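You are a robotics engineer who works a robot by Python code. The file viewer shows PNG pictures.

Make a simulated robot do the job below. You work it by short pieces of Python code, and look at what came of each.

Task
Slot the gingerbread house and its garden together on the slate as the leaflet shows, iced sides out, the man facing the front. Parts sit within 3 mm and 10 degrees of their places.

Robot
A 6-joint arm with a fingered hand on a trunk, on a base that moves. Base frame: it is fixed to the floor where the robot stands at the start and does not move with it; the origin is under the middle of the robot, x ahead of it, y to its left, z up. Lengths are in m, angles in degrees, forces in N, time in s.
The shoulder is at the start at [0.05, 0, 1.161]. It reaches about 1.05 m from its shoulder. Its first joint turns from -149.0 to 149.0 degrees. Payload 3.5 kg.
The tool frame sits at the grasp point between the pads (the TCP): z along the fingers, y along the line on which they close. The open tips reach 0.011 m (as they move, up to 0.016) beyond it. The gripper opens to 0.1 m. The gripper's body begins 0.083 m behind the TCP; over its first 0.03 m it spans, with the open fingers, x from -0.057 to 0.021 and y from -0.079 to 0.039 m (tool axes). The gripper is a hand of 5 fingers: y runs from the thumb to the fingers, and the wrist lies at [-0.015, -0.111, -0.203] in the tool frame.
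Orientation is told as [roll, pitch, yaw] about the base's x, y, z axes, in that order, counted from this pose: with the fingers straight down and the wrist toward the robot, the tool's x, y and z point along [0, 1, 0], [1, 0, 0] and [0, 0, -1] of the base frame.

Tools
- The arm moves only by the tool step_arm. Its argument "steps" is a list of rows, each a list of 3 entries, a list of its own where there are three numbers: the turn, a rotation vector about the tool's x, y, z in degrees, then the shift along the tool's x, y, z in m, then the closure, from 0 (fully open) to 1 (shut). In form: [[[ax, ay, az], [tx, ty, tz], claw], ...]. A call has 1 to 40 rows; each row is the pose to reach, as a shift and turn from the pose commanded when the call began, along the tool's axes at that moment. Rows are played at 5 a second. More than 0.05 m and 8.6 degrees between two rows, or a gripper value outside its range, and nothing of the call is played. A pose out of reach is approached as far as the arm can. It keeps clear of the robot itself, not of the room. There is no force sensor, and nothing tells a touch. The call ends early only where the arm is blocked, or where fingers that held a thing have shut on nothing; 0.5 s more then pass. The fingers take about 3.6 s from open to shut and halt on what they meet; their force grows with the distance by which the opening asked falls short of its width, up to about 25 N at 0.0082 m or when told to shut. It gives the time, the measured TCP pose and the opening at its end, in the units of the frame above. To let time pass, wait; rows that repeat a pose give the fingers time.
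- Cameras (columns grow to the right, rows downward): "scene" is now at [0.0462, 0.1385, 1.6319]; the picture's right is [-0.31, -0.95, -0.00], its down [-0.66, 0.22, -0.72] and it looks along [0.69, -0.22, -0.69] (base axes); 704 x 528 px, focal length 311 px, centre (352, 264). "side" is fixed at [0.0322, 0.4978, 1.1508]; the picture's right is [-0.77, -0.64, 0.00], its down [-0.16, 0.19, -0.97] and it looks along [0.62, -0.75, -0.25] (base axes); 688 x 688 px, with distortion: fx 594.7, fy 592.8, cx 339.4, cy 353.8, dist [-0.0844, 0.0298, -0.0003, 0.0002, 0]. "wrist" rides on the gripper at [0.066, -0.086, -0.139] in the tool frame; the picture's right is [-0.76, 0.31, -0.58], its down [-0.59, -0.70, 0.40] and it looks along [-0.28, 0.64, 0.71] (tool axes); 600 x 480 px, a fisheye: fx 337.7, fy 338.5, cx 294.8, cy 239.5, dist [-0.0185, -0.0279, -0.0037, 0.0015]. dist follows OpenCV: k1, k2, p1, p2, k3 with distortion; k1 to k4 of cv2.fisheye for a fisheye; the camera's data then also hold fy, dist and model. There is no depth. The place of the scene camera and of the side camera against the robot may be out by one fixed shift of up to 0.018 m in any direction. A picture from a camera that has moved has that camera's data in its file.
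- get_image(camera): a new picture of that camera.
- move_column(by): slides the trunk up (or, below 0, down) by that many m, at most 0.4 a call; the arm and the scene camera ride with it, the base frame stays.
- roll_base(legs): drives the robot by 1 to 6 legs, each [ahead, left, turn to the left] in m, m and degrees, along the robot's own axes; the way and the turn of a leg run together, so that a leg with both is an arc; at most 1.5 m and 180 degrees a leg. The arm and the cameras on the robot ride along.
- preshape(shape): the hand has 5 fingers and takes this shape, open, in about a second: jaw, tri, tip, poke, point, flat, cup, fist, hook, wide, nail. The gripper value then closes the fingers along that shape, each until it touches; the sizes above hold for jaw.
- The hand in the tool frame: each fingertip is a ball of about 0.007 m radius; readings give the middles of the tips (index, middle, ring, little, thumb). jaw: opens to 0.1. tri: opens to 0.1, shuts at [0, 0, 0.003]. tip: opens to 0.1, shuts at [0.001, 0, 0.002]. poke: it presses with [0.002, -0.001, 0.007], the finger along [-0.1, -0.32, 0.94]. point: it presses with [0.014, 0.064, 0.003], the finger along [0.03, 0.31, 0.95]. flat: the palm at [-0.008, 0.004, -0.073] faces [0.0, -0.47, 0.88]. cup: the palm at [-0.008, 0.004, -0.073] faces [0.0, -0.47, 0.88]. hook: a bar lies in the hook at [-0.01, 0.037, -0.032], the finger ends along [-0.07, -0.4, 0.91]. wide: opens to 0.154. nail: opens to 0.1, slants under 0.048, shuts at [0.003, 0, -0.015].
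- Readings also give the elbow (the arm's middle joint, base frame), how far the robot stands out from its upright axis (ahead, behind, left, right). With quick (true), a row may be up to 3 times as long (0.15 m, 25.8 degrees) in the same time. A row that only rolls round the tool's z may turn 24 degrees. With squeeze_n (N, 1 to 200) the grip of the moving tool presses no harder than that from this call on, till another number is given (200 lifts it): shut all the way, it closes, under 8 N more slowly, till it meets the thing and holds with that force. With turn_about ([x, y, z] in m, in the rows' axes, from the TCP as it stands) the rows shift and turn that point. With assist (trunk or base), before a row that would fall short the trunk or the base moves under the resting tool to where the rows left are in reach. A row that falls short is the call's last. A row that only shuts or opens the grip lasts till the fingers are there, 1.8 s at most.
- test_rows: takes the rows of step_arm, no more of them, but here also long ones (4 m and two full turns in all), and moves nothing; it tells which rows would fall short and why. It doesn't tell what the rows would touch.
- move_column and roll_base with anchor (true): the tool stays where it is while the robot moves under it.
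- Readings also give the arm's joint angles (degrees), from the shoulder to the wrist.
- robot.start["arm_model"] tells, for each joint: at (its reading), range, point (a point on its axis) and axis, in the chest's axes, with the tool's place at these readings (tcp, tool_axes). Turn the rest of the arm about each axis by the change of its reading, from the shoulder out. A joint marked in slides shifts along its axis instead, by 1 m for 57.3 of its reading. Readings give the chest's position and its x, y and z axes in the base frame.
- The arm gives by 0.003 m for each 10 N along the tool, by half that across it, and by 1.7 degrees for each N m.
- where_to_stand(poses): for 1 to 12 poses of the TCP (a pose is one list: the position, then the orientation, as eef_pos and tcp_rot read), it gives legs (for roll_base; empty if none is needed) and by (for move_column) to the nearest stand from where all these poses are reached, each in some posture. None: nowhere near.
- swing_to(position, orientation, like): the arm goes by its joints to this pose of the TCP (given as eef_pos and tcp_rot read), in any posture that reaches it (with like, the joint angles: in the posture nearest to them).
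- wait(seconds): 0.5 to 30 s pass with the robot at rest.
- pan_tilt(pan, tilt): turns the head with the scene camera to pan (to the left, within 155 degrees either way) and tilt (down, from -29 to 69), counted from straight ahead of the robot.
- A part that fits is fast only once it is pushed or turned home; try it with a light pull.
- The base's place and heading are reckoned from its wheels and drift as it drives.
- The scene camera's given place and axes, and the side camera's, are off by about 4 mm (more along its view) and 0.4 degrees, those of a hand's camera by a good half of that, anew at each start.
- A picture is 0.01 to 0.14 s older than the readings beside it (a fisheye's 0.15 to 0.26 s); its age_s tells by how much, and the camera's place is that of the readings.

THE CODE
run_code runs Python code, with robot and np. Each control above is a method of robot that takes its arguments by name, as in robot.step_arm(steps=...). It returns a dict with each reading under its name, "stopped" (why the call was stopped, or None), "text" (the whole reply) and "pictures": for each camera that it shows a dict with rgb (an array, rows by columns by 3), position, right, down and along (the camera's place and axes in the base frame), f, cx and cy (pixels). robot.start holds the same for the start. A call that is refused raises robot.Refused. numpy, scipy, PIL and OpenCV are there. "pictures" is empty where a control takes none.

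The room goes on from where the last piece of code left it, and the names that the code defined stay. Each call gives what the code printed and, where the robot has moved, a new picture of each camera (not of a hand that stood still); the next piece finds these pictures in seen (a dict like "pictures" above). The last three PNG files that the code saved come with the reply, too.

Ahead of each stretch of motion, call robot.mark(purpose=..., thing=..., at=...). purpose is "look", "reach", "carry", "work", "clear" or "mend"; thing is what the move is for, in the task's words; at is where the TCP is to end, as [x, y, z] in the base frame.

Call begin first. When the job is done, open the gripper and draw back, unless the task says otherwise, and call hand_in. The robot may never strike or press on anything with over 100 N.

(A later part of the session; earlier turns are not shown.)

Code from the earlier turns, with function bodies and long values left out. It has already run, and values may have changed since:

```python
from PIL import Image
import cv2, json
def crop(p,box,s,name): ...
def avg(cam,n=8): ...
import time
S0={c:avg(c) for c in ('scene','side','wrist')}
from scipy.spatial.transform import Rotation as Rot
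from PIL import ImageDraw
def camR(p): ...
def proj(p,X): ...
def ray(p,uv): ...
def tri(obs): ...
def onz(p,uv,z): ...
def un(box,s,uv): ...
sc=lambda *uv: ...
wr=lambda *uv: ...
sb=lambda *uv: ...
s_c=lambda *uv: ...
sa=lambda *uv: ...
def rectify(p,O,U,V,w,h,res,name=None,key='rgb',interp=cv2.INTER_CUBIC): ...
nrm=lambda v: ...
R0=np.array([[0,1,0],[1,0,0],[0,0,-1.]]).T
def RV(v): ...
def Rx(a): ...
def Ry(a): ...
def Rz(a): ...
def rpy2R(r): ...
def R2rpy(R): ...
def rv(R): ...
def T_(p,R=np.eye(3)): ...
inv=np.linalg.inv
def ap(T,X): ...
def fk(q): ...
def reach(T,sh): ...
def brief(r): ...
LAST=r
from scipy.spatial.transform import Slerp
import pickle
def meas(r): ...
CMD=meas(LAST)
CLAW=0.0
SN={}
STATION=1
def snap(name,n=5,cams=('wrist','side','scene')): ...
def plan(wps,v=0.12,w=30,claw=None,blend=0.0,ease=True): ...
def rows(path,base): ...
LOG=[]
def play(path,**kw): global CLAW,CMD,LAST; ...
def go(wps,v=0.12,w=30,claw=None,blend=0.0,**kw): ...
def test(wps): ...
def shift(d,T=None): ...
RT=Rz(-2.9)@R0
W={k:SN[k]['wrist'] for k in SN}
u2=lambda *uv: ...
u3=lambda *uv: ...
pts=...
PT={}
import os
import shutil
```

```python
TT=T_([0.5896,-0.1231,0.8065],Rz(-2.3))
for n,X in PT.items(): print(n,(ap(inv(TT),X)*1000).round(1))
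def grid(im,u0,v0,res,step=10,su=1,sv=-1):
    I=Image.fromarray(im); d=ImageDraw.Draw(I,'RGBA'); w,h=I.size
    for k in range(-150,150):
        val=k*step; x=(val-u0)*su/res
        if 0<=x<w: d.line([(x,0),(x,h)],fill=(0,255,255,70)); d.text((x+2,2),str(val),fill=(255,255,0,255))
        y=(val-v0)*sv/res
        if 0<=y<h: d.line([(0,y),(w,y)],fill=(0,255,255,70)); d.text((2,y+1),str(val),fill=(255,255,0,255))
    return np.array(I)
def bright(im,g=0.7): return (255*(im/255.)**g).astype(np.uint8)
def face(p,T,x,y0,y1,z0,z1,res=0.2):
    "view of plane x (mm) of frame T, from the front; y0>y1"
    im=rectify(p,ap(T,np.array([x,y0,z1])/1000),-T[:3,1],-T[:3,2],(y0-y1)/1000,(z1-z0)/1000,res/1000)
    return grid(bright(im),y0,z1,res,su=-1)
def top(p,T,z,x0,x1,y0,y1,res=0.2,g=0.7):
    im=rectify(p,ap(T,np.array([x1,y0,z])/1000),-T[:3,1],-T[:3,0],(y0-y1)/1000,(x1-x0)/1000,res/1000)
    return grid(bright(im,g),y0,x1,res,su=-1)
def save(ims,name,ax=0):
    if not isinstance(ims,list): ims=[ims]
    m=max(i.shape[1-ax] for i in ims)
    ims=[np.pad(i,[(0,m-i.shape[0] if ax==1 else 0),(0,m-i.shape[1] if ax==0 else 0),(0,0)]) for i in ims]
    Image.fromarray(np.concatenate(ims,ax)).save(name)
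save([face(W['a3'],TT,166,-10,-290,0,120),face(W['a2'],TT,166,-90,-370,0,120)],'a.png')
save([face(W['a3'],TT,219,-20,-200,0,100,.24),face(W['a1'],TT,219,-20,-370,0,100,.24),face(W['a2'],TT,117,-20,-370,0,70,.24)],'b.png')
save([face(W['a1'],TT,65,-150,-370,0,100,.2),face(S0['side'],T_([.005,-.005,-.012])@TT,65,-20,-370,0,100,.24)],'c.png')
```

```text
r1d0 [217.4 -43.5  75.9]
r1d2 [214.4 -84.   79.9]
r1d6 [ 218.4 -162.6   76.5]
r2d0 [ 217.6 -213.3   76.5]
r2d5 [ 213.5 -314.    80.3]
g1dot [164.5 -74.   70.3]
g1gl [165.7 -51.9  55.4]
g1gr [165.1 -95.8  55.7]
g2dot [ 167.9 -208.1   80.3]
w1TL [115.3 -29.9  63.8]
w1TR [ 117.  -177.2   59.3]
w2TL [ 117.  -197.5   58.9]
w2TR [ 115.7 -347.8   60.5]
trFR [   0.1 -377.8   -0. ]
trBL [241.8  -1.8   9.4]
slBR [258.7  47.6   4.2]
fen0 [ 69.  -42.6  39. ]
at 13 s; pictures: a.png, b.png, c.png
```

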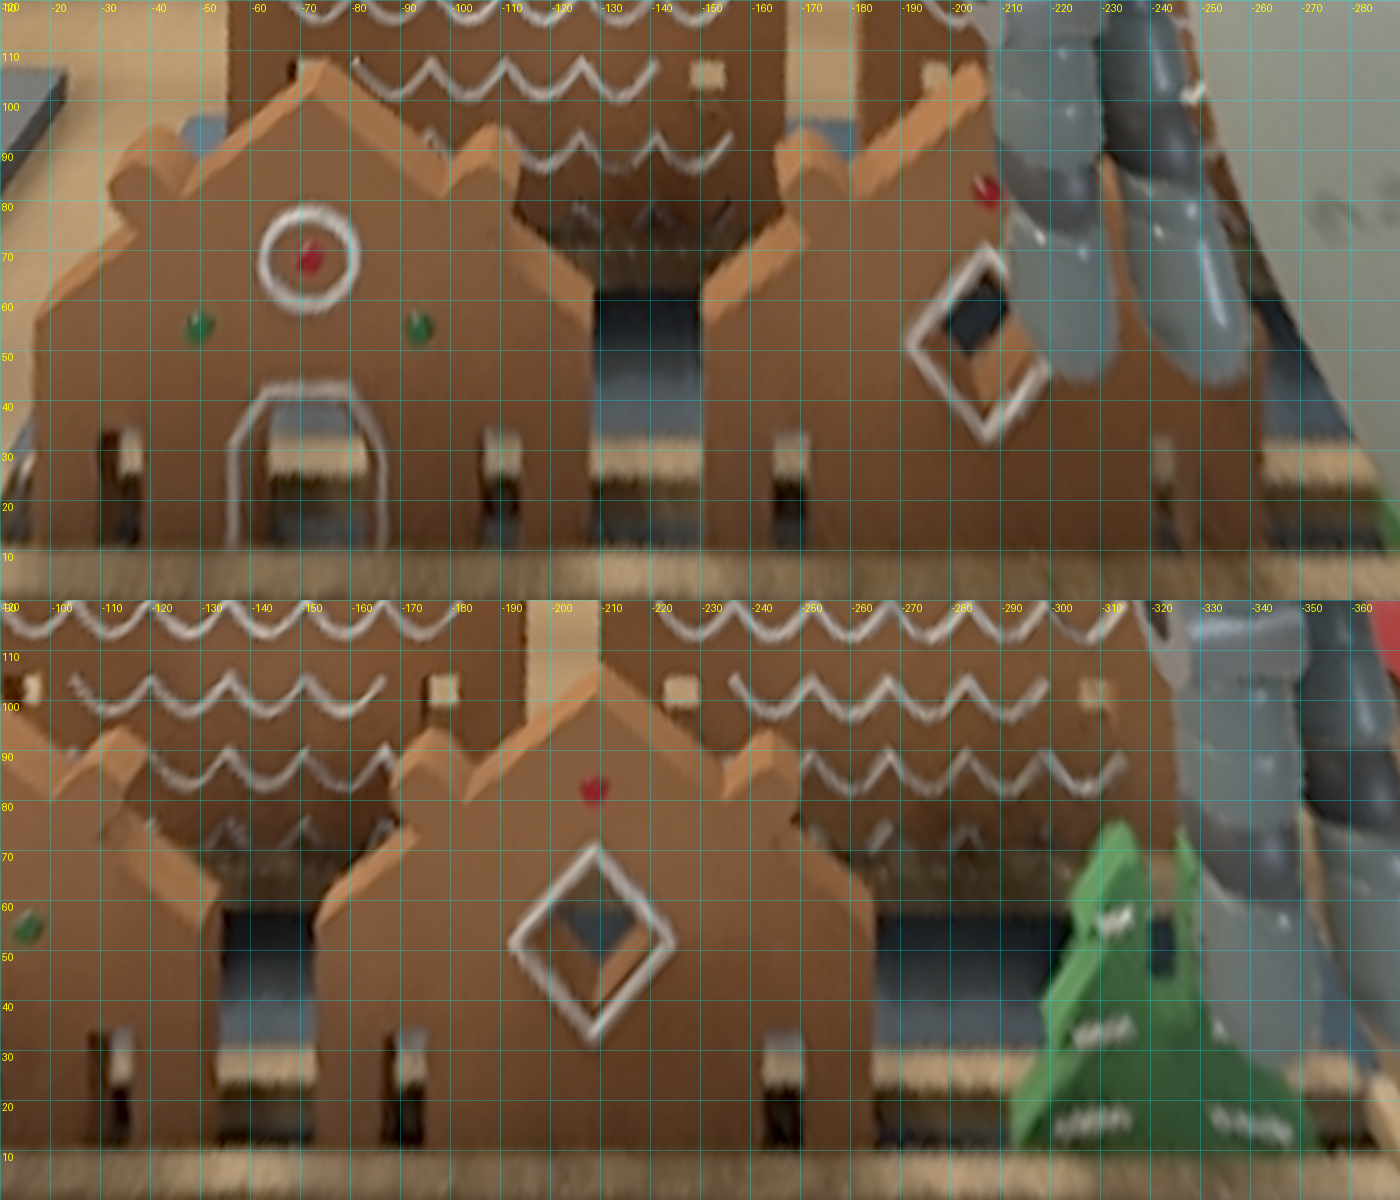

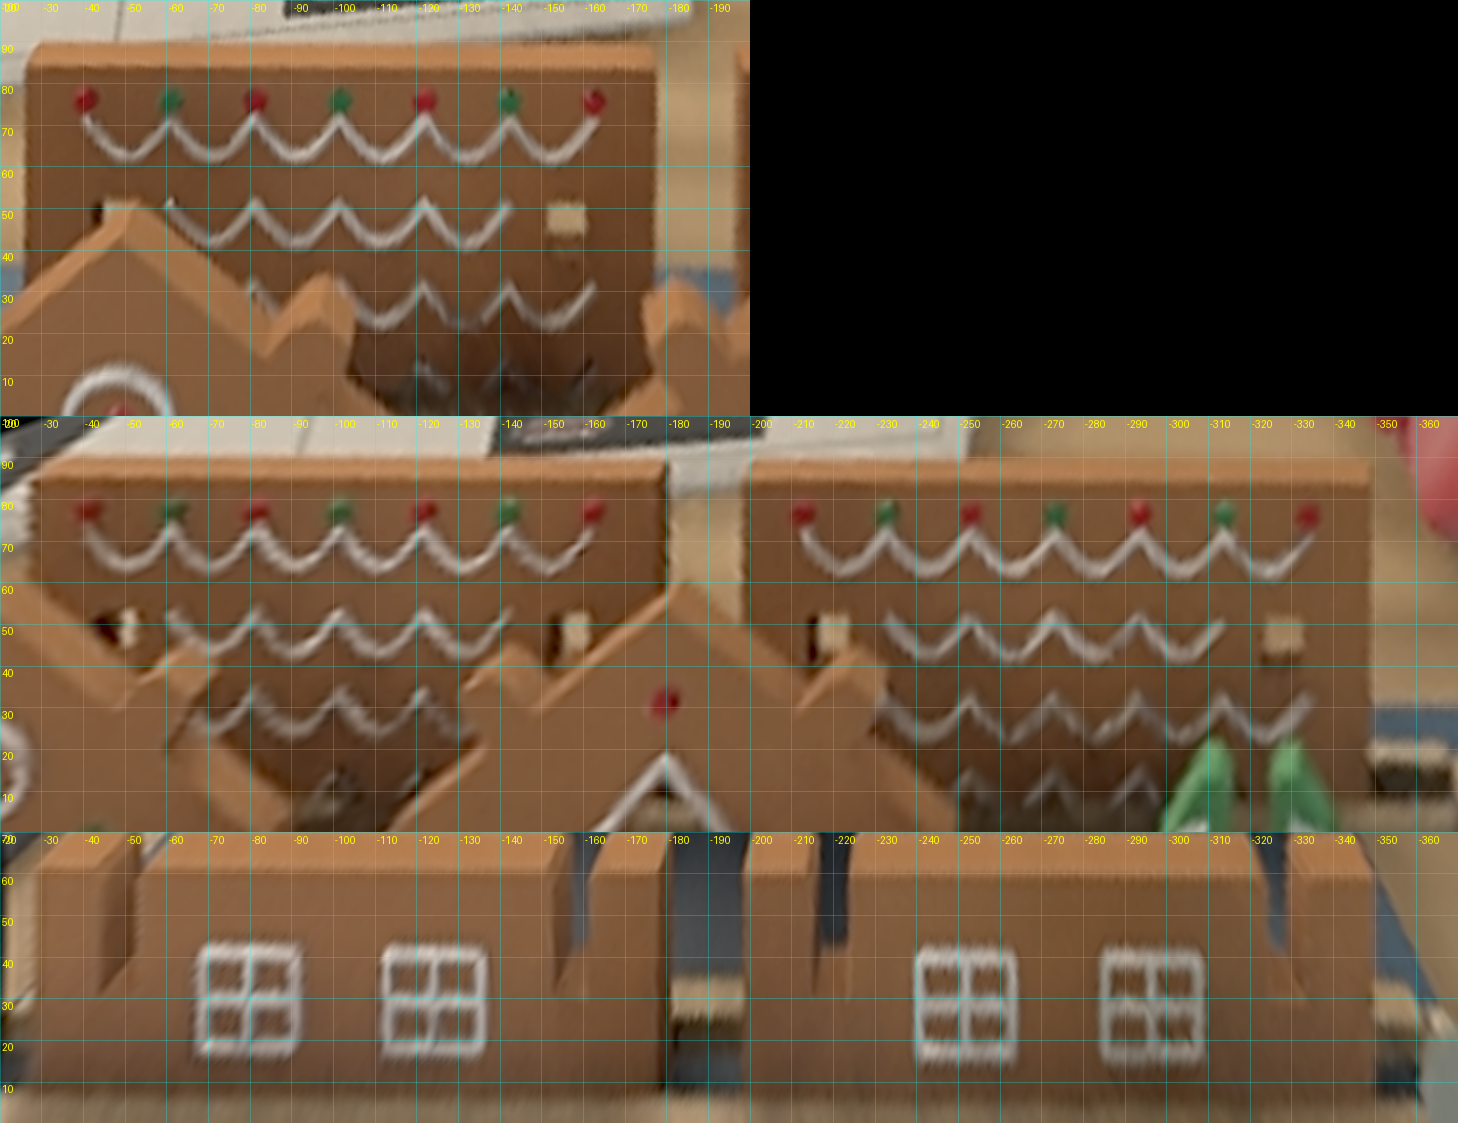

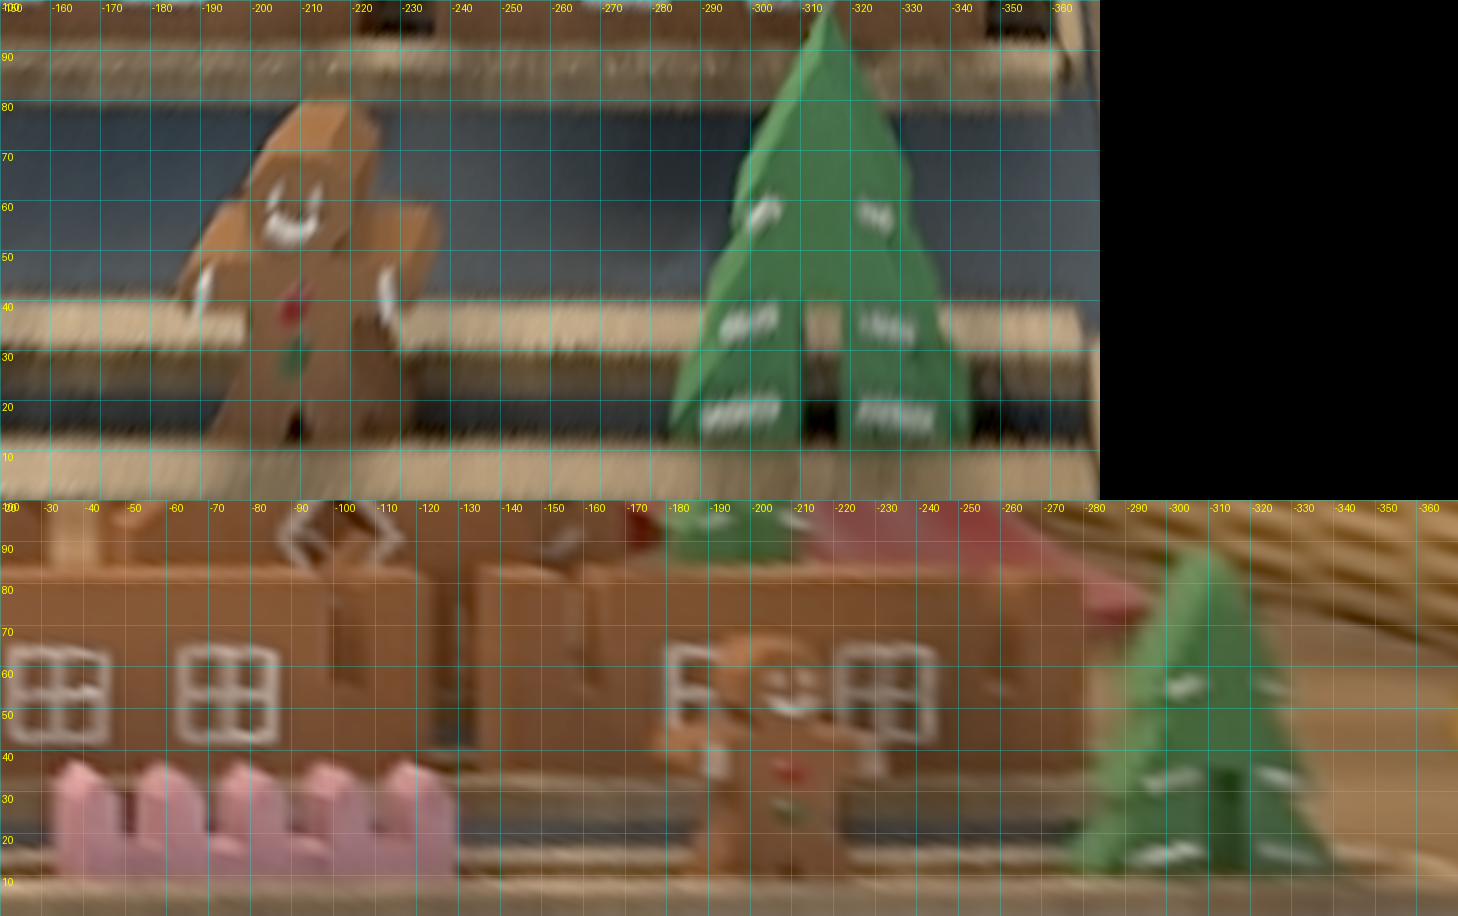

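```python
src=r'''
from scipy.ndimage import map_coordinates, gaussian_filter
class Track(dict):
    used=None
    def __getitem__(s,k):
        if s.used is not None: s.used.add(k)
        return dict.get(s,k,0.0)
def deps(f):
    PAR.used=set(); f(); u=PAR.used; PAR.used=None; return u
AX=['x','y','z','rx','ry','rz']
def P6(n): return T_(np.array([PAR[n+'.'+a] for a in AX[:3]])/1000,Rot.from_euler('xyz',[PAR[n+'.'+a] for a in AX[3:]],degrees=True).as_matrix())
def set6(n,T):
    if not isinstance(T,np.ndarray) or T.shape!=(4,4): v=list(T)+[0]*(6-len(T))
    else: v=list(T[:3,3]*1000)+list(Rot.from_matrix(T[:3,:3]).as_euler('xyz',degrees=True))
    for a,x in zip(AX,v): PAR[n+'.'+a]=float(x)
def v6(T): return np.r_[T[:3,3]*1000,Rot.from_matrix(T[:3,:3]).as_euler('xyz',degrees=True)].round(2)
def area(l): l=np.asarray(l); return .5*np.sum(l[:,0]*np.roll(l[:,1],-1)-l[:,1]*np.roll(l[:,0],-1))
def prism(loops,a,b,axis=0,skip=()):
    """loops in the two other axes (cyclic), extruded a..b along axis"""
    return (loops,a,b,axis,skip)
def verts(prs):
    V=[]
    for loops,a,b,axis,skip in prs:
        for l in loops:
            l=np.asarray(l,float)
            for c in (a,b): V.append(np.roll(np.c_[np.full(len(l),c),l],axis,1))
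    return np.concatenate(V)/1000
def topo(prs):
    F=[];E=[];o=0
    for loops,a,b,axis,skip in prs:
        f0=len(F); F.append([[],np.roll([-1.,0,0],axis)]); F.append([[],np.roll([1.,0,0],axis)])
        for li,l in enumerate(loops):
            l=np.asarray(l,float); n=len(l); sg=np.sign(area(l))*(1 if li==0 else -1)
            F[f0][0].append(list(range(o,o+n))); F[f0+1][0].append(list(range(o+n,o+2*n))); fs=len(F)
            for i in range(n):
                j=(i+1)%n; d=l[j]-l[i]; F.append([[[o+i,o+j,o+n+j,o+n+i]],np.roll(np.r_[0,sg*d[1],-sg*d[0]]/(np.linalg.norm(d)+1e-12),axis)])
                use=(li,i) not in skip and li not in skip and 'all' not in skip
                E+= [(o+i,o+j,f0,fs+i,use and 'ends' not in skip),(o+n+i,o+n+j,f0+1,fs+i,use and 'ends' not in skip),(o+j,o+n+j,fs+i,fs+j,use)]
            o+=2*n
    return F,np.array(E,int)
def sym(h): return list(h)+[(-y,z) for y,z in h[::-1] if y!=0]
def rect(a0,a1,b0,b1): return [(a0,b0),(a1,b0),(a1,b1),(a0,b1)]
def sh_wall():
    p=PAR; L,H,s,w,d,c,ch=p['wL']/2,p['wH'],p['wS'],p['slot']/2,p['wD'],p['ch'],p['chh']
    return [prism([sym([(L,0),(L,H),(s+w+c,H),(s+w,H-ch),(s+w,d),(s-w,d),(s-w,H-ch),(s-w-c,H)])],-p['t']/2,p['t']/2)]
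def gable_half():
    p=PAR; L,H,s,w,d,a=p['gL']/2,p['gH'],p['gS'],p['slot']/2,p['gD'],np.radians(p['gA']); c,ch=p['ch'],p['chh']
    q=lambda u,n:(u*np.cos(a)+n*np.sin(a),H-u*np.sin(a)+n*np.cos(a))
    u,pw,ph,pc,pk=p['pU'],p['pW']/2,p['pH'],p['pC'],p['pK']
    return [(s-w-c,0),(s-w,ch),(s-w,d),(s+w,d),(s+w,ch),(s+w+c,0),(L,0),(L,H-L*np.tan(a)),q(u+pw,0),q(u+pw,ph-pk),q(u+pw-pc,ph),q(u-pw+pc,ph),q(u-pw,ph-pk),q(u-pw,0),(0,H)]
def sh_g1():
    l=sym(gable_half()); n=len(l); l+=[(-13,0),(-13,26),(-7,38),(7,38),(13,26),(13,0)]
    return [prism([l],-PAR['t']/2,PAR['t']/2,skip=[(0,i) for i in range(n-1,n+5)])]
def sh_g2(): return [prism([sym(gable_half()),[(0,35),(12,49),(0,63),(-12,49)]],-PAR['t']/2,PAR['t']/2,skip=[1])]
def sh_roof():
    p=PAR; L,H,s,w,h,u=p['rL']/2,p['rH'],p['rS'],p['hW']/2,p['hH']/2,p['hU']
    return [prism([rect(-L,L,0,H),rect(s-w,s+w,H-u-h,H-u+h),rect(-s-w,-s+w,H-u-h,H-u+h)],-p['rt']/2,p['rt']/2)]
def box(x0,x1,y0,y1,z0,z1,skip=()): return prism([rect(y0,y1,z0,z1)],x0,x1,0,skip)
def sh_tray():
    p=PAR; o=[box(0,p['trX'],-p['trY'],0,-p['trT'],0)]
    for k in range(4):
        for s in(-1,1):
            x=p['row0']+k*p['rowd']+s*8; o.append(box(x-2.5,x+2.5,-366,-12,0,8,['all']))
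    return o
def frame_of(v,o):
    f=VIEW[v]['objs'][o]; return f()
def campic(v):
    V=VIEW[v]; T=V['pose'](); p=dict(V['pic']); p['position']=T[:3,3]; p['right'],p['down'],p['along']=T[:3,:3].T; return p
def inpoly(P,loops):
    ins=np.zeros(len(P),bool)
    for l in loops:
        a=l; b=np.roll(l,-1,0)
        c=((a[:,1]>P[:,1,None])!=(b[:,1]>P[:,1,None]))&(P[:,0,None]<(b[:,0]-a[:,0])*(P[:,1,None]-a[:,1])/(b[:,1]-a[:,1]+1e-18)+a[:,0])
        ins^=(c.sum(1)%2==1)
    return ins
def hidden(v,X,geo):
    c=VIEW[v]['pose']()[:3,3]; hid=np.zeros(len(X),bool)
    for o,(T,Vv,F,E) in geo.items():
        Ti=inv(T); cl=ap(Ti,c); Xl=ap(Ti,X); D=Xl-cl; Ln=np.linalg.norm(D,axis=1)
        with np.errstate(all='ignore'):
            t0=(Vv.min(0)-cl)/D; t1=(Vv.max(0)-cl)/D
        idx=np.where((np.minimum(t0,t1).max(1)<=np.maximum(t0,t1).min(1))&~hid)[0]
        if not len(idx): continue
        D=D[idx]; Ln=Ln[idx]
        for loops,n in F:
            h=(Vv[loops[0][0]]-cl)@n
            if h>=0: continue
            t=h/(D@n-1e-18); m=(t>0)&((1-t)*Ln>0.0004)
            if not m.any(): continue
            k=[i for i in range(3) if i!=np.argmax(abs(n))]
            Q=(cl+D[m]*t[m,None])[:,k]; hid[idx[m][inpoly(Q,[Vv[l][:,k] for l in loops])]]=True
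    return hid
def geom(v):
    g={}
    for o in VIEW[v]['objs']:
        prs=SHAPE[o](); g[o]=(frame_of(v,o),verts(prs))+topo(prs)
    return g
def samples(v,objs=None,step=3.0,allE=False):
    p=campic(v); g=geom(v); out={}; H,Wd=p['rgb'].shape[:2]
    for o in (objs or g):
        if o not in g: continue
        T,Vv,F,E=g[o]; X=ap(T,Vv); uv=proj(p,X); cl=ap(inv(T),p['position']); S=[]
        ang=np.degrees(np.arccos(((X-p['position'])@p['along'])/np.linalg.norm(X-p['position'],axis=1)))
        for ei,(i,j,f1,f2,use) in enumerate(E):
            if not(use or allE) or min(ang[i],ang[j])>85: continue
            a=(cl-Vv[i])@F[f1][1]>0; b=(cl-Vv[i])@F[f2][1]>0
            if not(a or b): continue
            if a and b and F[f1][1]@F[f2][1]>0.8 and not allE: continue
            L=min(np.linalg.norm(uv[i]-uv[j]),900); m=0 if allE else 2.0
            if L<2*m+0.3: continue
            n=max(1,int((L-2*m)/step)+1); ss=[.5] if n==1 else np.linspace(m/L,1-m/L,n)
            S+=[(i,j,s,ei) for s in ss]
        if not S: continue
        S=np.array(S); i=S[:,0].astype(int); j=S[:,1].astype(int); s=S[:,2:3]
        Y=X[i]*(1-s)+X[j]*s; u=proj(p,Y); tg=proj(p,Y+(X[j]-X[i])*1e-3)-u; tg/=np.linalg.norm(tg,axis=1)[:,None]+1e-15
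        ok=(u[:,0]>4)&(u[:,0]<Wd-5)&(u[:,1]>4)&(u[:,1]<H-5)&(((Y-p['position'])@p['along'])>0.4*np.linalg.norm(Y-p['position'],axis=1))
        mk=VIEW[v].get('mask')
        if mk is not None and not allE: ok[ok]&=mk[u[ok,1].round().astype(int),u[ok,0].round().astype(int)]==0
        ok[ok]&=~hidden(v,Y[ok],g)
        if ok.any(): out[o]=dict(i=i[ok],j=j[ok],s=s[ok],u=u[ok],t=tg[ok],e=S[ok,3].astype(int))
    return out
def match(v,objs=None,rng=3.0,thr=2.5):
    V=VIEW[v]
    if 'img' not in V:
        from scipy.ndimage import spline_filter
        V['img']=[spline_filter(V['pic']['rgb'][...,c].astype(float)) for c in range(3)]
    out={}; dd=np.arange(-rng-1,rng+1.01,0.25)
    for o,S in samples(v,objs).items():
        n=np.c_[-S['t'][:,1],S['t'][:,0]]
        Q=S['u'][:,None,None]+dd[None,:,None,None]*n[:,None,None]+np.array([-1.,0,1.])[None,None,:,None]*S['t'][:,None,None]
        pr=np.stack([map_coordinates(c,[Q[...,1],Q[...,0]],order=3,prefilter=False,mode='nearest').mean(2) for c in V['img']],-1)
        G=np.linalg.norm(pr[:,4:]-pr[:,:-4],axis=2); d=dd[2:-2]
        pk=np.zeros_like(G,bool); pk[:,1:-1]=(G[:,1:-1]>G[:,:-2])&(G[:,1:-1]>=G[:,2:])&(G[:,1:-1]>thr)
        sc_=np.where(pk,np.sqrt(G)*np.exp(-.5*(d/(rng*.6))**2),0); k=sc_.argmax(1); ok=sc_.max(1)>0; k=np.clip(k,1,len(d)-2); r=np.arange(len(k))
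        a,b,c=G[r,k-1],G[r,k],G[r,k+1]; off=d[k]+.25*.5*(a-c)/(a-2*b+c-1e-9)
        if ok.any(): out[o]=dict(i=S['i'][ok],j=S['j'][ok],s=S['s'][ok],n=n[ok],m=(S['u']+off[:,None]*n)[ok],w=np.clip(b/15,0.15,1)[ok]*V.get('w',1),e=S['e'][ok])
    return out
def solve(views,free,objs=None,rngs=(3,2,1.5),prior={},sig=0.5,extra=None,verbose=True,thr=2.5):
    """free: dict name-> prior sigma (about the present value, or about prior[name])"""
    names=list(free); x0={k:prior.get(k,PAR[k]) for k in names}; ix={k:i for i,k in enumerate(names)}
    for rng in rngs:
        B=[]
        for v in views:
            for o,M in match(v,objs,rng,thr).items():
                def f(v=v,o=o,M=M):
                    X=ap(frame_of(v,o),verts(SHAPE[o]())); return ((proj(campic(v),X[M['i']]*(1-M['s'])+X[M['j']]*M['s'])-M['m'])*M['n']).sum(1)
                B.append((v,o,M,f,[k for k in deps(f) if k in ix]))
        lin=[]
        for v,o,M,f,dp in B+([(None,None,None,extra,[k for k in deps(extra) if k in ix])] if extra else []):
            r=f(); J=np.zeros((len(r),len(dp)))
            for c,k in enumerate(dp):
                x=PAR[k]; PAR[k]=x+1e-3; J[:,c]=(f()-r)/1e-3; PAR[k]=x
            lin.append((v,o,M,r,J,np.array([ix[k] for k in dp],int)))
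        dx=np.zeros(len(names))
        for it in range(8):
            Hh=np.diag([1/free[k]**2 for k in names]); g=np.array([(PAR[k]-x0[k])/free[k]**2 for k in names])
            for v,o,M,r,J,id_ in lin:
                if not len(id_): continue
                rr=r+J@dx[id_]; w=np.ones(len(r)) if M is None else M['w']/sig**2/(1+(rr/max(.35,rng*(.5 if it<2 else .2)))**2)
                Hh[np.ix_(id_,id_)]+=J.T@(J*w[:,None]); g[id_]+=J.T@(w*r)
            dx=-np.linalg.solve(Hh,g)
        for k,d in zip(names,dx): PAR[k]=PAR[k]+float(d)
    sd=dict(zip(names,np.sqrt(np.diag(inv(Hh)))))
    if verbose:
        o_=[]
        for v in views:
            rr=[r+J@dx[id_] for vv,o,M,r,J,id_ in lin if vv==v]
            if rr: rr=np.concatenate(rr); o_.append(f'{v}:{len(rr)}/{np.median(abs(rr)):.2f}')
        print(' '.join(o_))
    return sd
def overlay(v,box=None,s=3,objs=None,name=None,g=0.75,dots=1.5):
    p=campic(v); H,Wd=p['rgb'].shape[:2]; box=[int(b) for b in (box or (0,0,Wd,H))]
    im=Image.fromarray(bright(p['rgb'],g)).crop(box); im=im.resize((int(im.width*s),int(im.height*s)),Image.BICUBIC); d=ImageDraw.Draw(im)
    for o,S in samples(v,objs,step=dots,allE=True).items():
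        for u in (S['u']+.5-box[:2])*s: d.rectangle([u[0]-.5,u[1]-.5,u[0]+.4,u[1]+.4],fill=(0,255,255))
    if name: im.save(name)
    return np.array(im)
def fr(n,sp=None,sr=None,axes=AX): return {n+'.'+a:(sp if a in AX[:3] else sr) for a in axes if (sp if a in AX[:3] else sr)}
def show(sd,keys=None): print(', '.join(f'{k}={PAR[k]:.2f}({sd[k]:.2f})' for k in (keys or sd)))
'''
open('fit.py','w').write(src); exec(src)
PAR=Track(t=8,rt=6,wL=150,wH=57,wS=54,slot=9.6,wD=27,ch=1.5,chh=3,gL=112,gH=98,gS=38,gD=31,gA=39.5,pU=40,pW=12,pH=12,pC=2,pK=4,rL=150,rH=82,rS=54,hW=11,hH=14,hU=39,trX=250,trY=377,trT=8,row0=69,rowd=51,slX=240,slY=298,slT=10)
def sh_slate0(): p=PAR; return [box(-p['slX']/2,p['slX']/2,-p['slY']/2,p['slY']/2,-p['slT'],0)]
SHAPE=dict(w1=sh_wall,w2=sh_wall,g1=sh_g1,g2=sh_g2,r1=sh_roof,r2=sh_roof,tray=sh_tray,slate=sh_slate0)
set6('tray',[589.6,-123.1,809.5,0,0,-2.3]); set6('slate',[741,68,811.5,0,0,-2.5])
for o,x,y in (('w1',121,-102),('w2',121,-273),('g1',170,-73),('g2',170,-208),('r1',222,-102),('r2',222,-273)): set6(o,[x,y,0])
Xs=[inv(d['meas'])@T_(d['wrist']['position'],camR(d['wrist']).T) for d in SN.values()]
HE0=T_([0.0658,-0.0863,-0.1392],Rot.from_matrix([X[:3,:3] for X in Xs]).mean().as_matrix())
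def Tmean(Ts): return T_(np.mean([T[:3,3] for T in Ts],0),Rot.from_matrix([T[:3,:3] for T in Ts]).mean().as_matrix())
def picT(p): return T_(p['position'],camR(p).T)
PLACE={o:(lambda o=o:P6('tray')@P6(o)) for o in SHAPE}; PLACE['tray']=lambda:P6('tray'); PLACE['slate']=lambda:P6('slate')
VIEW={}
def HE(): return T_(HE0[:3,3])@P6('he')@T_([0,0,0],HE0[:3,:3])
def handmask(tips,rad=0.0095):
    m=np.zeros((480,600),np.uint8)
    cv2.fillPoly(m,[np.array([(372,176),(390,162),(430,168),(485,197),(565,262),(600,248),(600,480),(486,480),(486,436),(445,402),(424,352),(385,378),(345,398),(322,403),(298,388),(292,360),(303,340),(312,305),(335,272),(350,220)],np.int32)],1)
    p=dict(W['a0']); T=HE0; p['position']=T[:3,3]; p['right'],p['down'],p['along']=T[:3,:3].T
    tips=np.asarray(tips)
    for k,tg,r2 in((0,(375,197),24),(1,(378,222),20),(4,(310,368),24)):
        u=proj(p,tips[k])[0]; r1=rad/np.linalg.norm(tips[k]-T[:3,3])*338
        for s in np.linspace(0,1,20): cv2.circle(m,tuple(int(x) for x in u*(1-s)+np.array(tg)*s),int(r1*(1-s)+r2*s+9*np.sin(np.pi*s)**.7),1,-1)
    yy,xx=np.mgrid[:480,:600]; m[np.hypot(xx-294.8,yy-239.5)>338]=1
    return m
def tool(k): return P6('st%d'%SN[k]['st'])@SN[k]['T0']@P6('d_'+k)
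def addview(k,place=None):
    d=SN[k]; pl=dict(PLACE); pl.update(place or {})
    d['T0']=Tmean([d['meas'],T_(d['wrist']['position']-d['meas'][:3,:3]@HE0[:3,3],camR(d['wrist']).T@HE0[:3,:3].T)])
    VIEW[k]=dict(pic=d['wrist'],pose=lambda:tool(k)@HE(),objs=pl,mask=handmask(d['tips']))
    if 'side' in d: VIEW[k+'s']=dict(pic=d['side'],pose=sidepose,objs=pl)
SIDE0=picT(S0['side'])
def sidepose(): return T_(SIDE0[:3,3])@P6('side')@T_([0,0,0],SIDE0[:3,:3])
set6('side',[-5,6,14])
for k in SN: addview(k)
VIEW['s0']=dict(pic=S0['side'],pose=sidepose,objs=dict(PLACE))
t=time.time()
overlay('a2',(0,0,400,480),2.5,name='a.png'); overlay('s0',(0,320,470,540),3,name='b.png'); print(time.time()-t)
im=W['a4']['rgb'].copy(); im[VIEW['a4']['mask']>0,0]=200; save(im,'c.png')
```

```text
0.65728759765625
at 13 s; pictures: a.png, b.png, c.png
```

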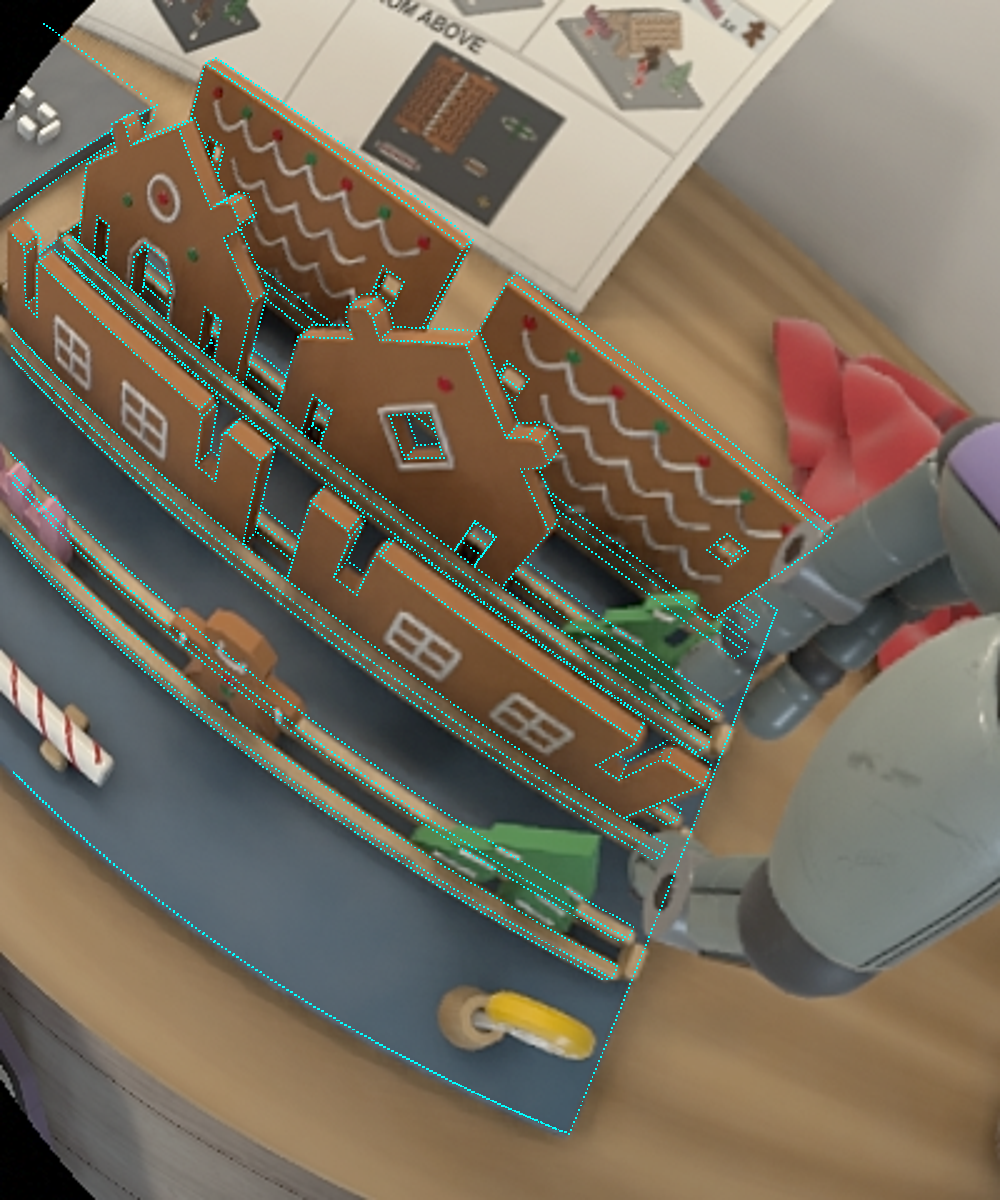

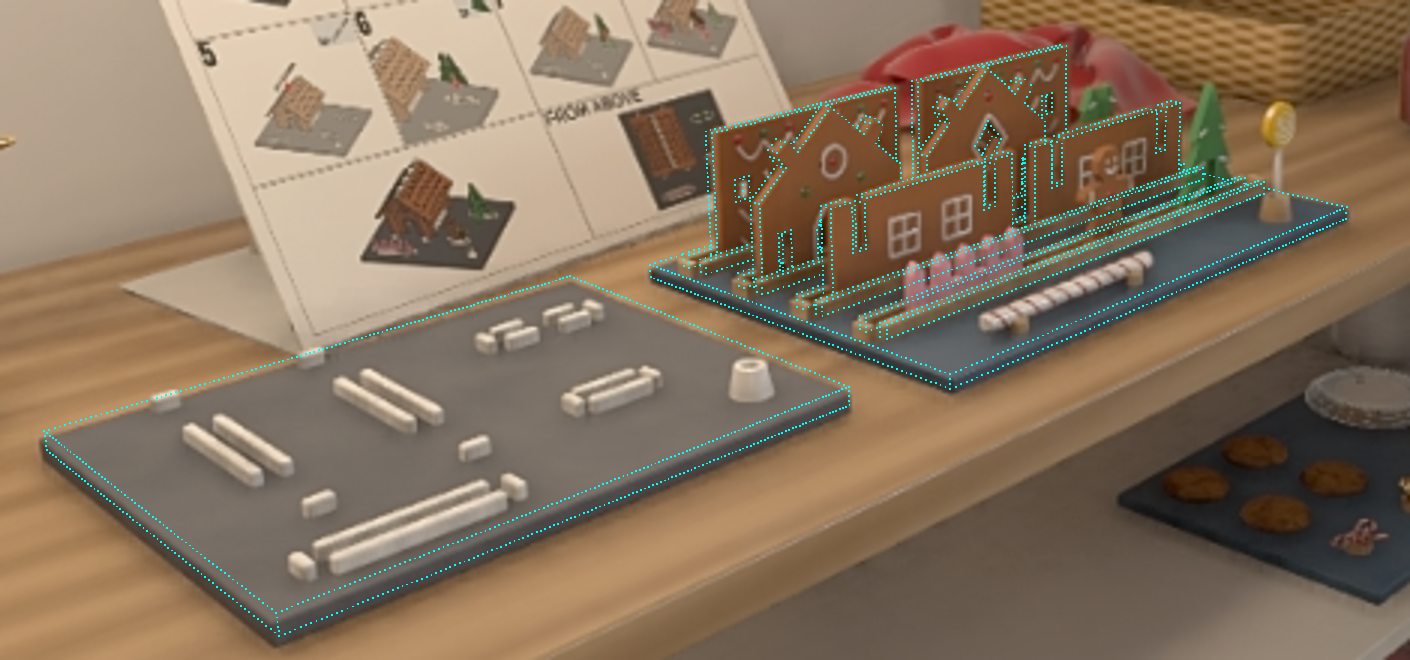

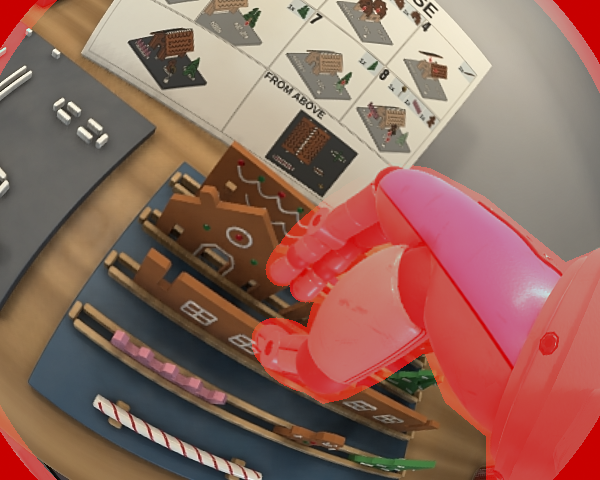

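```python
PAR['slate.z']=808.5; PAR['tray.z']=808; PAR['trY']=375
WV=['a0','a1','a2','a3','a4']
def camfree(ks): 
    f={}
    for k in ks: f.update(fr('d_'+k,.6,.08))
    return f
ZERO=Track()
def zero(f): return {k:0 for k in f if k.startswith('d_') or k.startswith('he.') or k.endswith('.ry') and k[:2] in('w1','w2','g1','g2','r1','r2')}
free={**camfree(WV),**fr('he',None,.3),**fr('side',10,.5),**fr('tray',5,1,['x','y','z','rz']),**fr('slate',5,1,['x','y','z','rz'])}
for o in ('w1','w2','g1','g2','r1','r2'): free.update(fr(o,3,.5,['x','y','ry','rz']))
free.update({k:3 for k in 'trX trY slX slY wH gH rH'.split()})
t=time.time()
sd=solve(WV+['s0'],free,rngs=(4,3,3),prior=zero(free))
DIM='t rt wL wS slot wD ch chh gL gS gD gA pU pW pH pC pK rL rS hW hH hU trT slT'.split()
free.update({k:2 for k in DIM})
sd=solve(WV+['s0'],free,rngs=(3,2,2,1.5,1.5),prior=zero(free)); show(sd); print(time.time()-t)
overlay('a3',(0,50,330,400),4,name='a.png'); overlay('s0',(200,320,470,460),5,name='b.png')
save(top(campic('s0'),P6('slate'),0,-130,130,160,-160,.22),'c.png')
```

```text
a0:647/0.20 a1:898/0.24 a2:1166/0.30 a3:1036/0.28 a4:864/0.25 s0:869/0.23
a0:648/0.12 a1:898/0.12 a2:1132/0.13 a3:1012/0.13 a4:851/0.11 s0:866/0.12
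d_a0.x=-0.05(0.48), d_a0.y=-0.05(0.49), d_a0.z=-0.52(0.47), d_a0.rx=-0.03(0.06), d_a0.ry=0.03(0.05), d_a0.rz=-0.03(0.04), d_a1.x=0.90(0.33), d_a1.y=-0.14(0.35), d_a1.z=0.33(0.32), d_a1.rx=0.01(0.05), d_a1.ry=0.01(0.04), d_a1.rz=0.01(0.04), d_a2.x=-0.31(0.29), d_a2.y=0.34(0.29), d_a2.z=0.06(0.29), d_a2.rx=-0.00(0.05), d_a2.ry=0.02(0.04), d_a2.rz=-0.00(0.04), d_a3.x=-1.42(0.32), d_a3.y=-0.05(0.32), d_a3.z=0.18(0.30), d_a3.rx=0.02(0.05), d_a3.ry=-0.08(0.04), d_a3.rz=-0.01(0.04), d_a4.x=0.91(0.40), d_a4.y=-0.06(0.42), d_a4.z=-0.04(0.31), d_a4.rx=0.00(0.05), d_a4.ry=0.00(0.04), d_a4.rz=0.02(0.04), he.rx=0.00(0.06), he.ry=-0.16(0.04), he.rz=-0.12(0.10), side.x=3.68(1.85), side.y=4.62(1.61), side.z=13.56(0.95), side.rx=-0.03(0.03), side.ry=0.10(0.05), side.rz=-0.29(0.11), tray.x=588.67(0.53), tray.y=-122.38(0.45), tray.z=808.03(0.52), tray.rz=-2.31(0.09), slate.x=739.25(0.83), slate.y=68.37(0.73), slate.z=810.40(0.54), slate.rz=-2.70(0.10), w1.x=119.84(0.23), w1.y=-104.69(0.16), w1.ry=-0.00(0.18), w1.rz=-0.02(0.04), w2.x=119.85(0.23), w2.y=-274.54(0.37), w2.ry=-0.05(0.19), w2.rz=-0.06(0.04), g1.x=169.78(0.25), g1.y=-74.72(0.12), g1.ry=0.10(0.12), g1.rz=-0.08(0.06), g2.x=169.89(0.26), g2.y=-209.53(0.28), g2.ry=0.04(0.13), g2.rz=-0.01(0.08), r1.x=219.91(0.40), r1.y=-104.62(0.16), r1.ry=0.01(0.25), r1.rz=0.02(0.06), r2.x=220.02(0.44), r2.y=-274.54(0.37), r2.ry=0.02(0.28), r2.rz=0.07(0.08), trX=249.44(0.39), trY=379.71(0.50), slX=238.38(0.52), slY=298.18(0.50), wH=60.86(0.17), gH=99.51(0.22), rH=84.60(0.21), t=6.69(0.03), rt=6.62(0.07), wL=149.57(0.22), wS=53.96(0.08), slot=8.49(0.07), wD=30.53(0.24), ch=1.67(0.10), chh=2.31(0.36), gL=111.58(0.17), gS=38.02(0.07), gD=31.63(0.25), gA=39.86(0.09), pU=39.64(0.10), pW=11.42(0.18), pH=12.12(0.09), pC=1.76(0.17), pK=4.53(0.76), rL=149.36(0.21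), rS=53.92(0.11), hW=9.55(0.16), hH=14.25(0.25), hU=39.06(0.20), trT=7.86(0.14), slT=10.94(0.09)
3.7237706184387207
at 13 s; pictures: a.png, b.png, c.png
```

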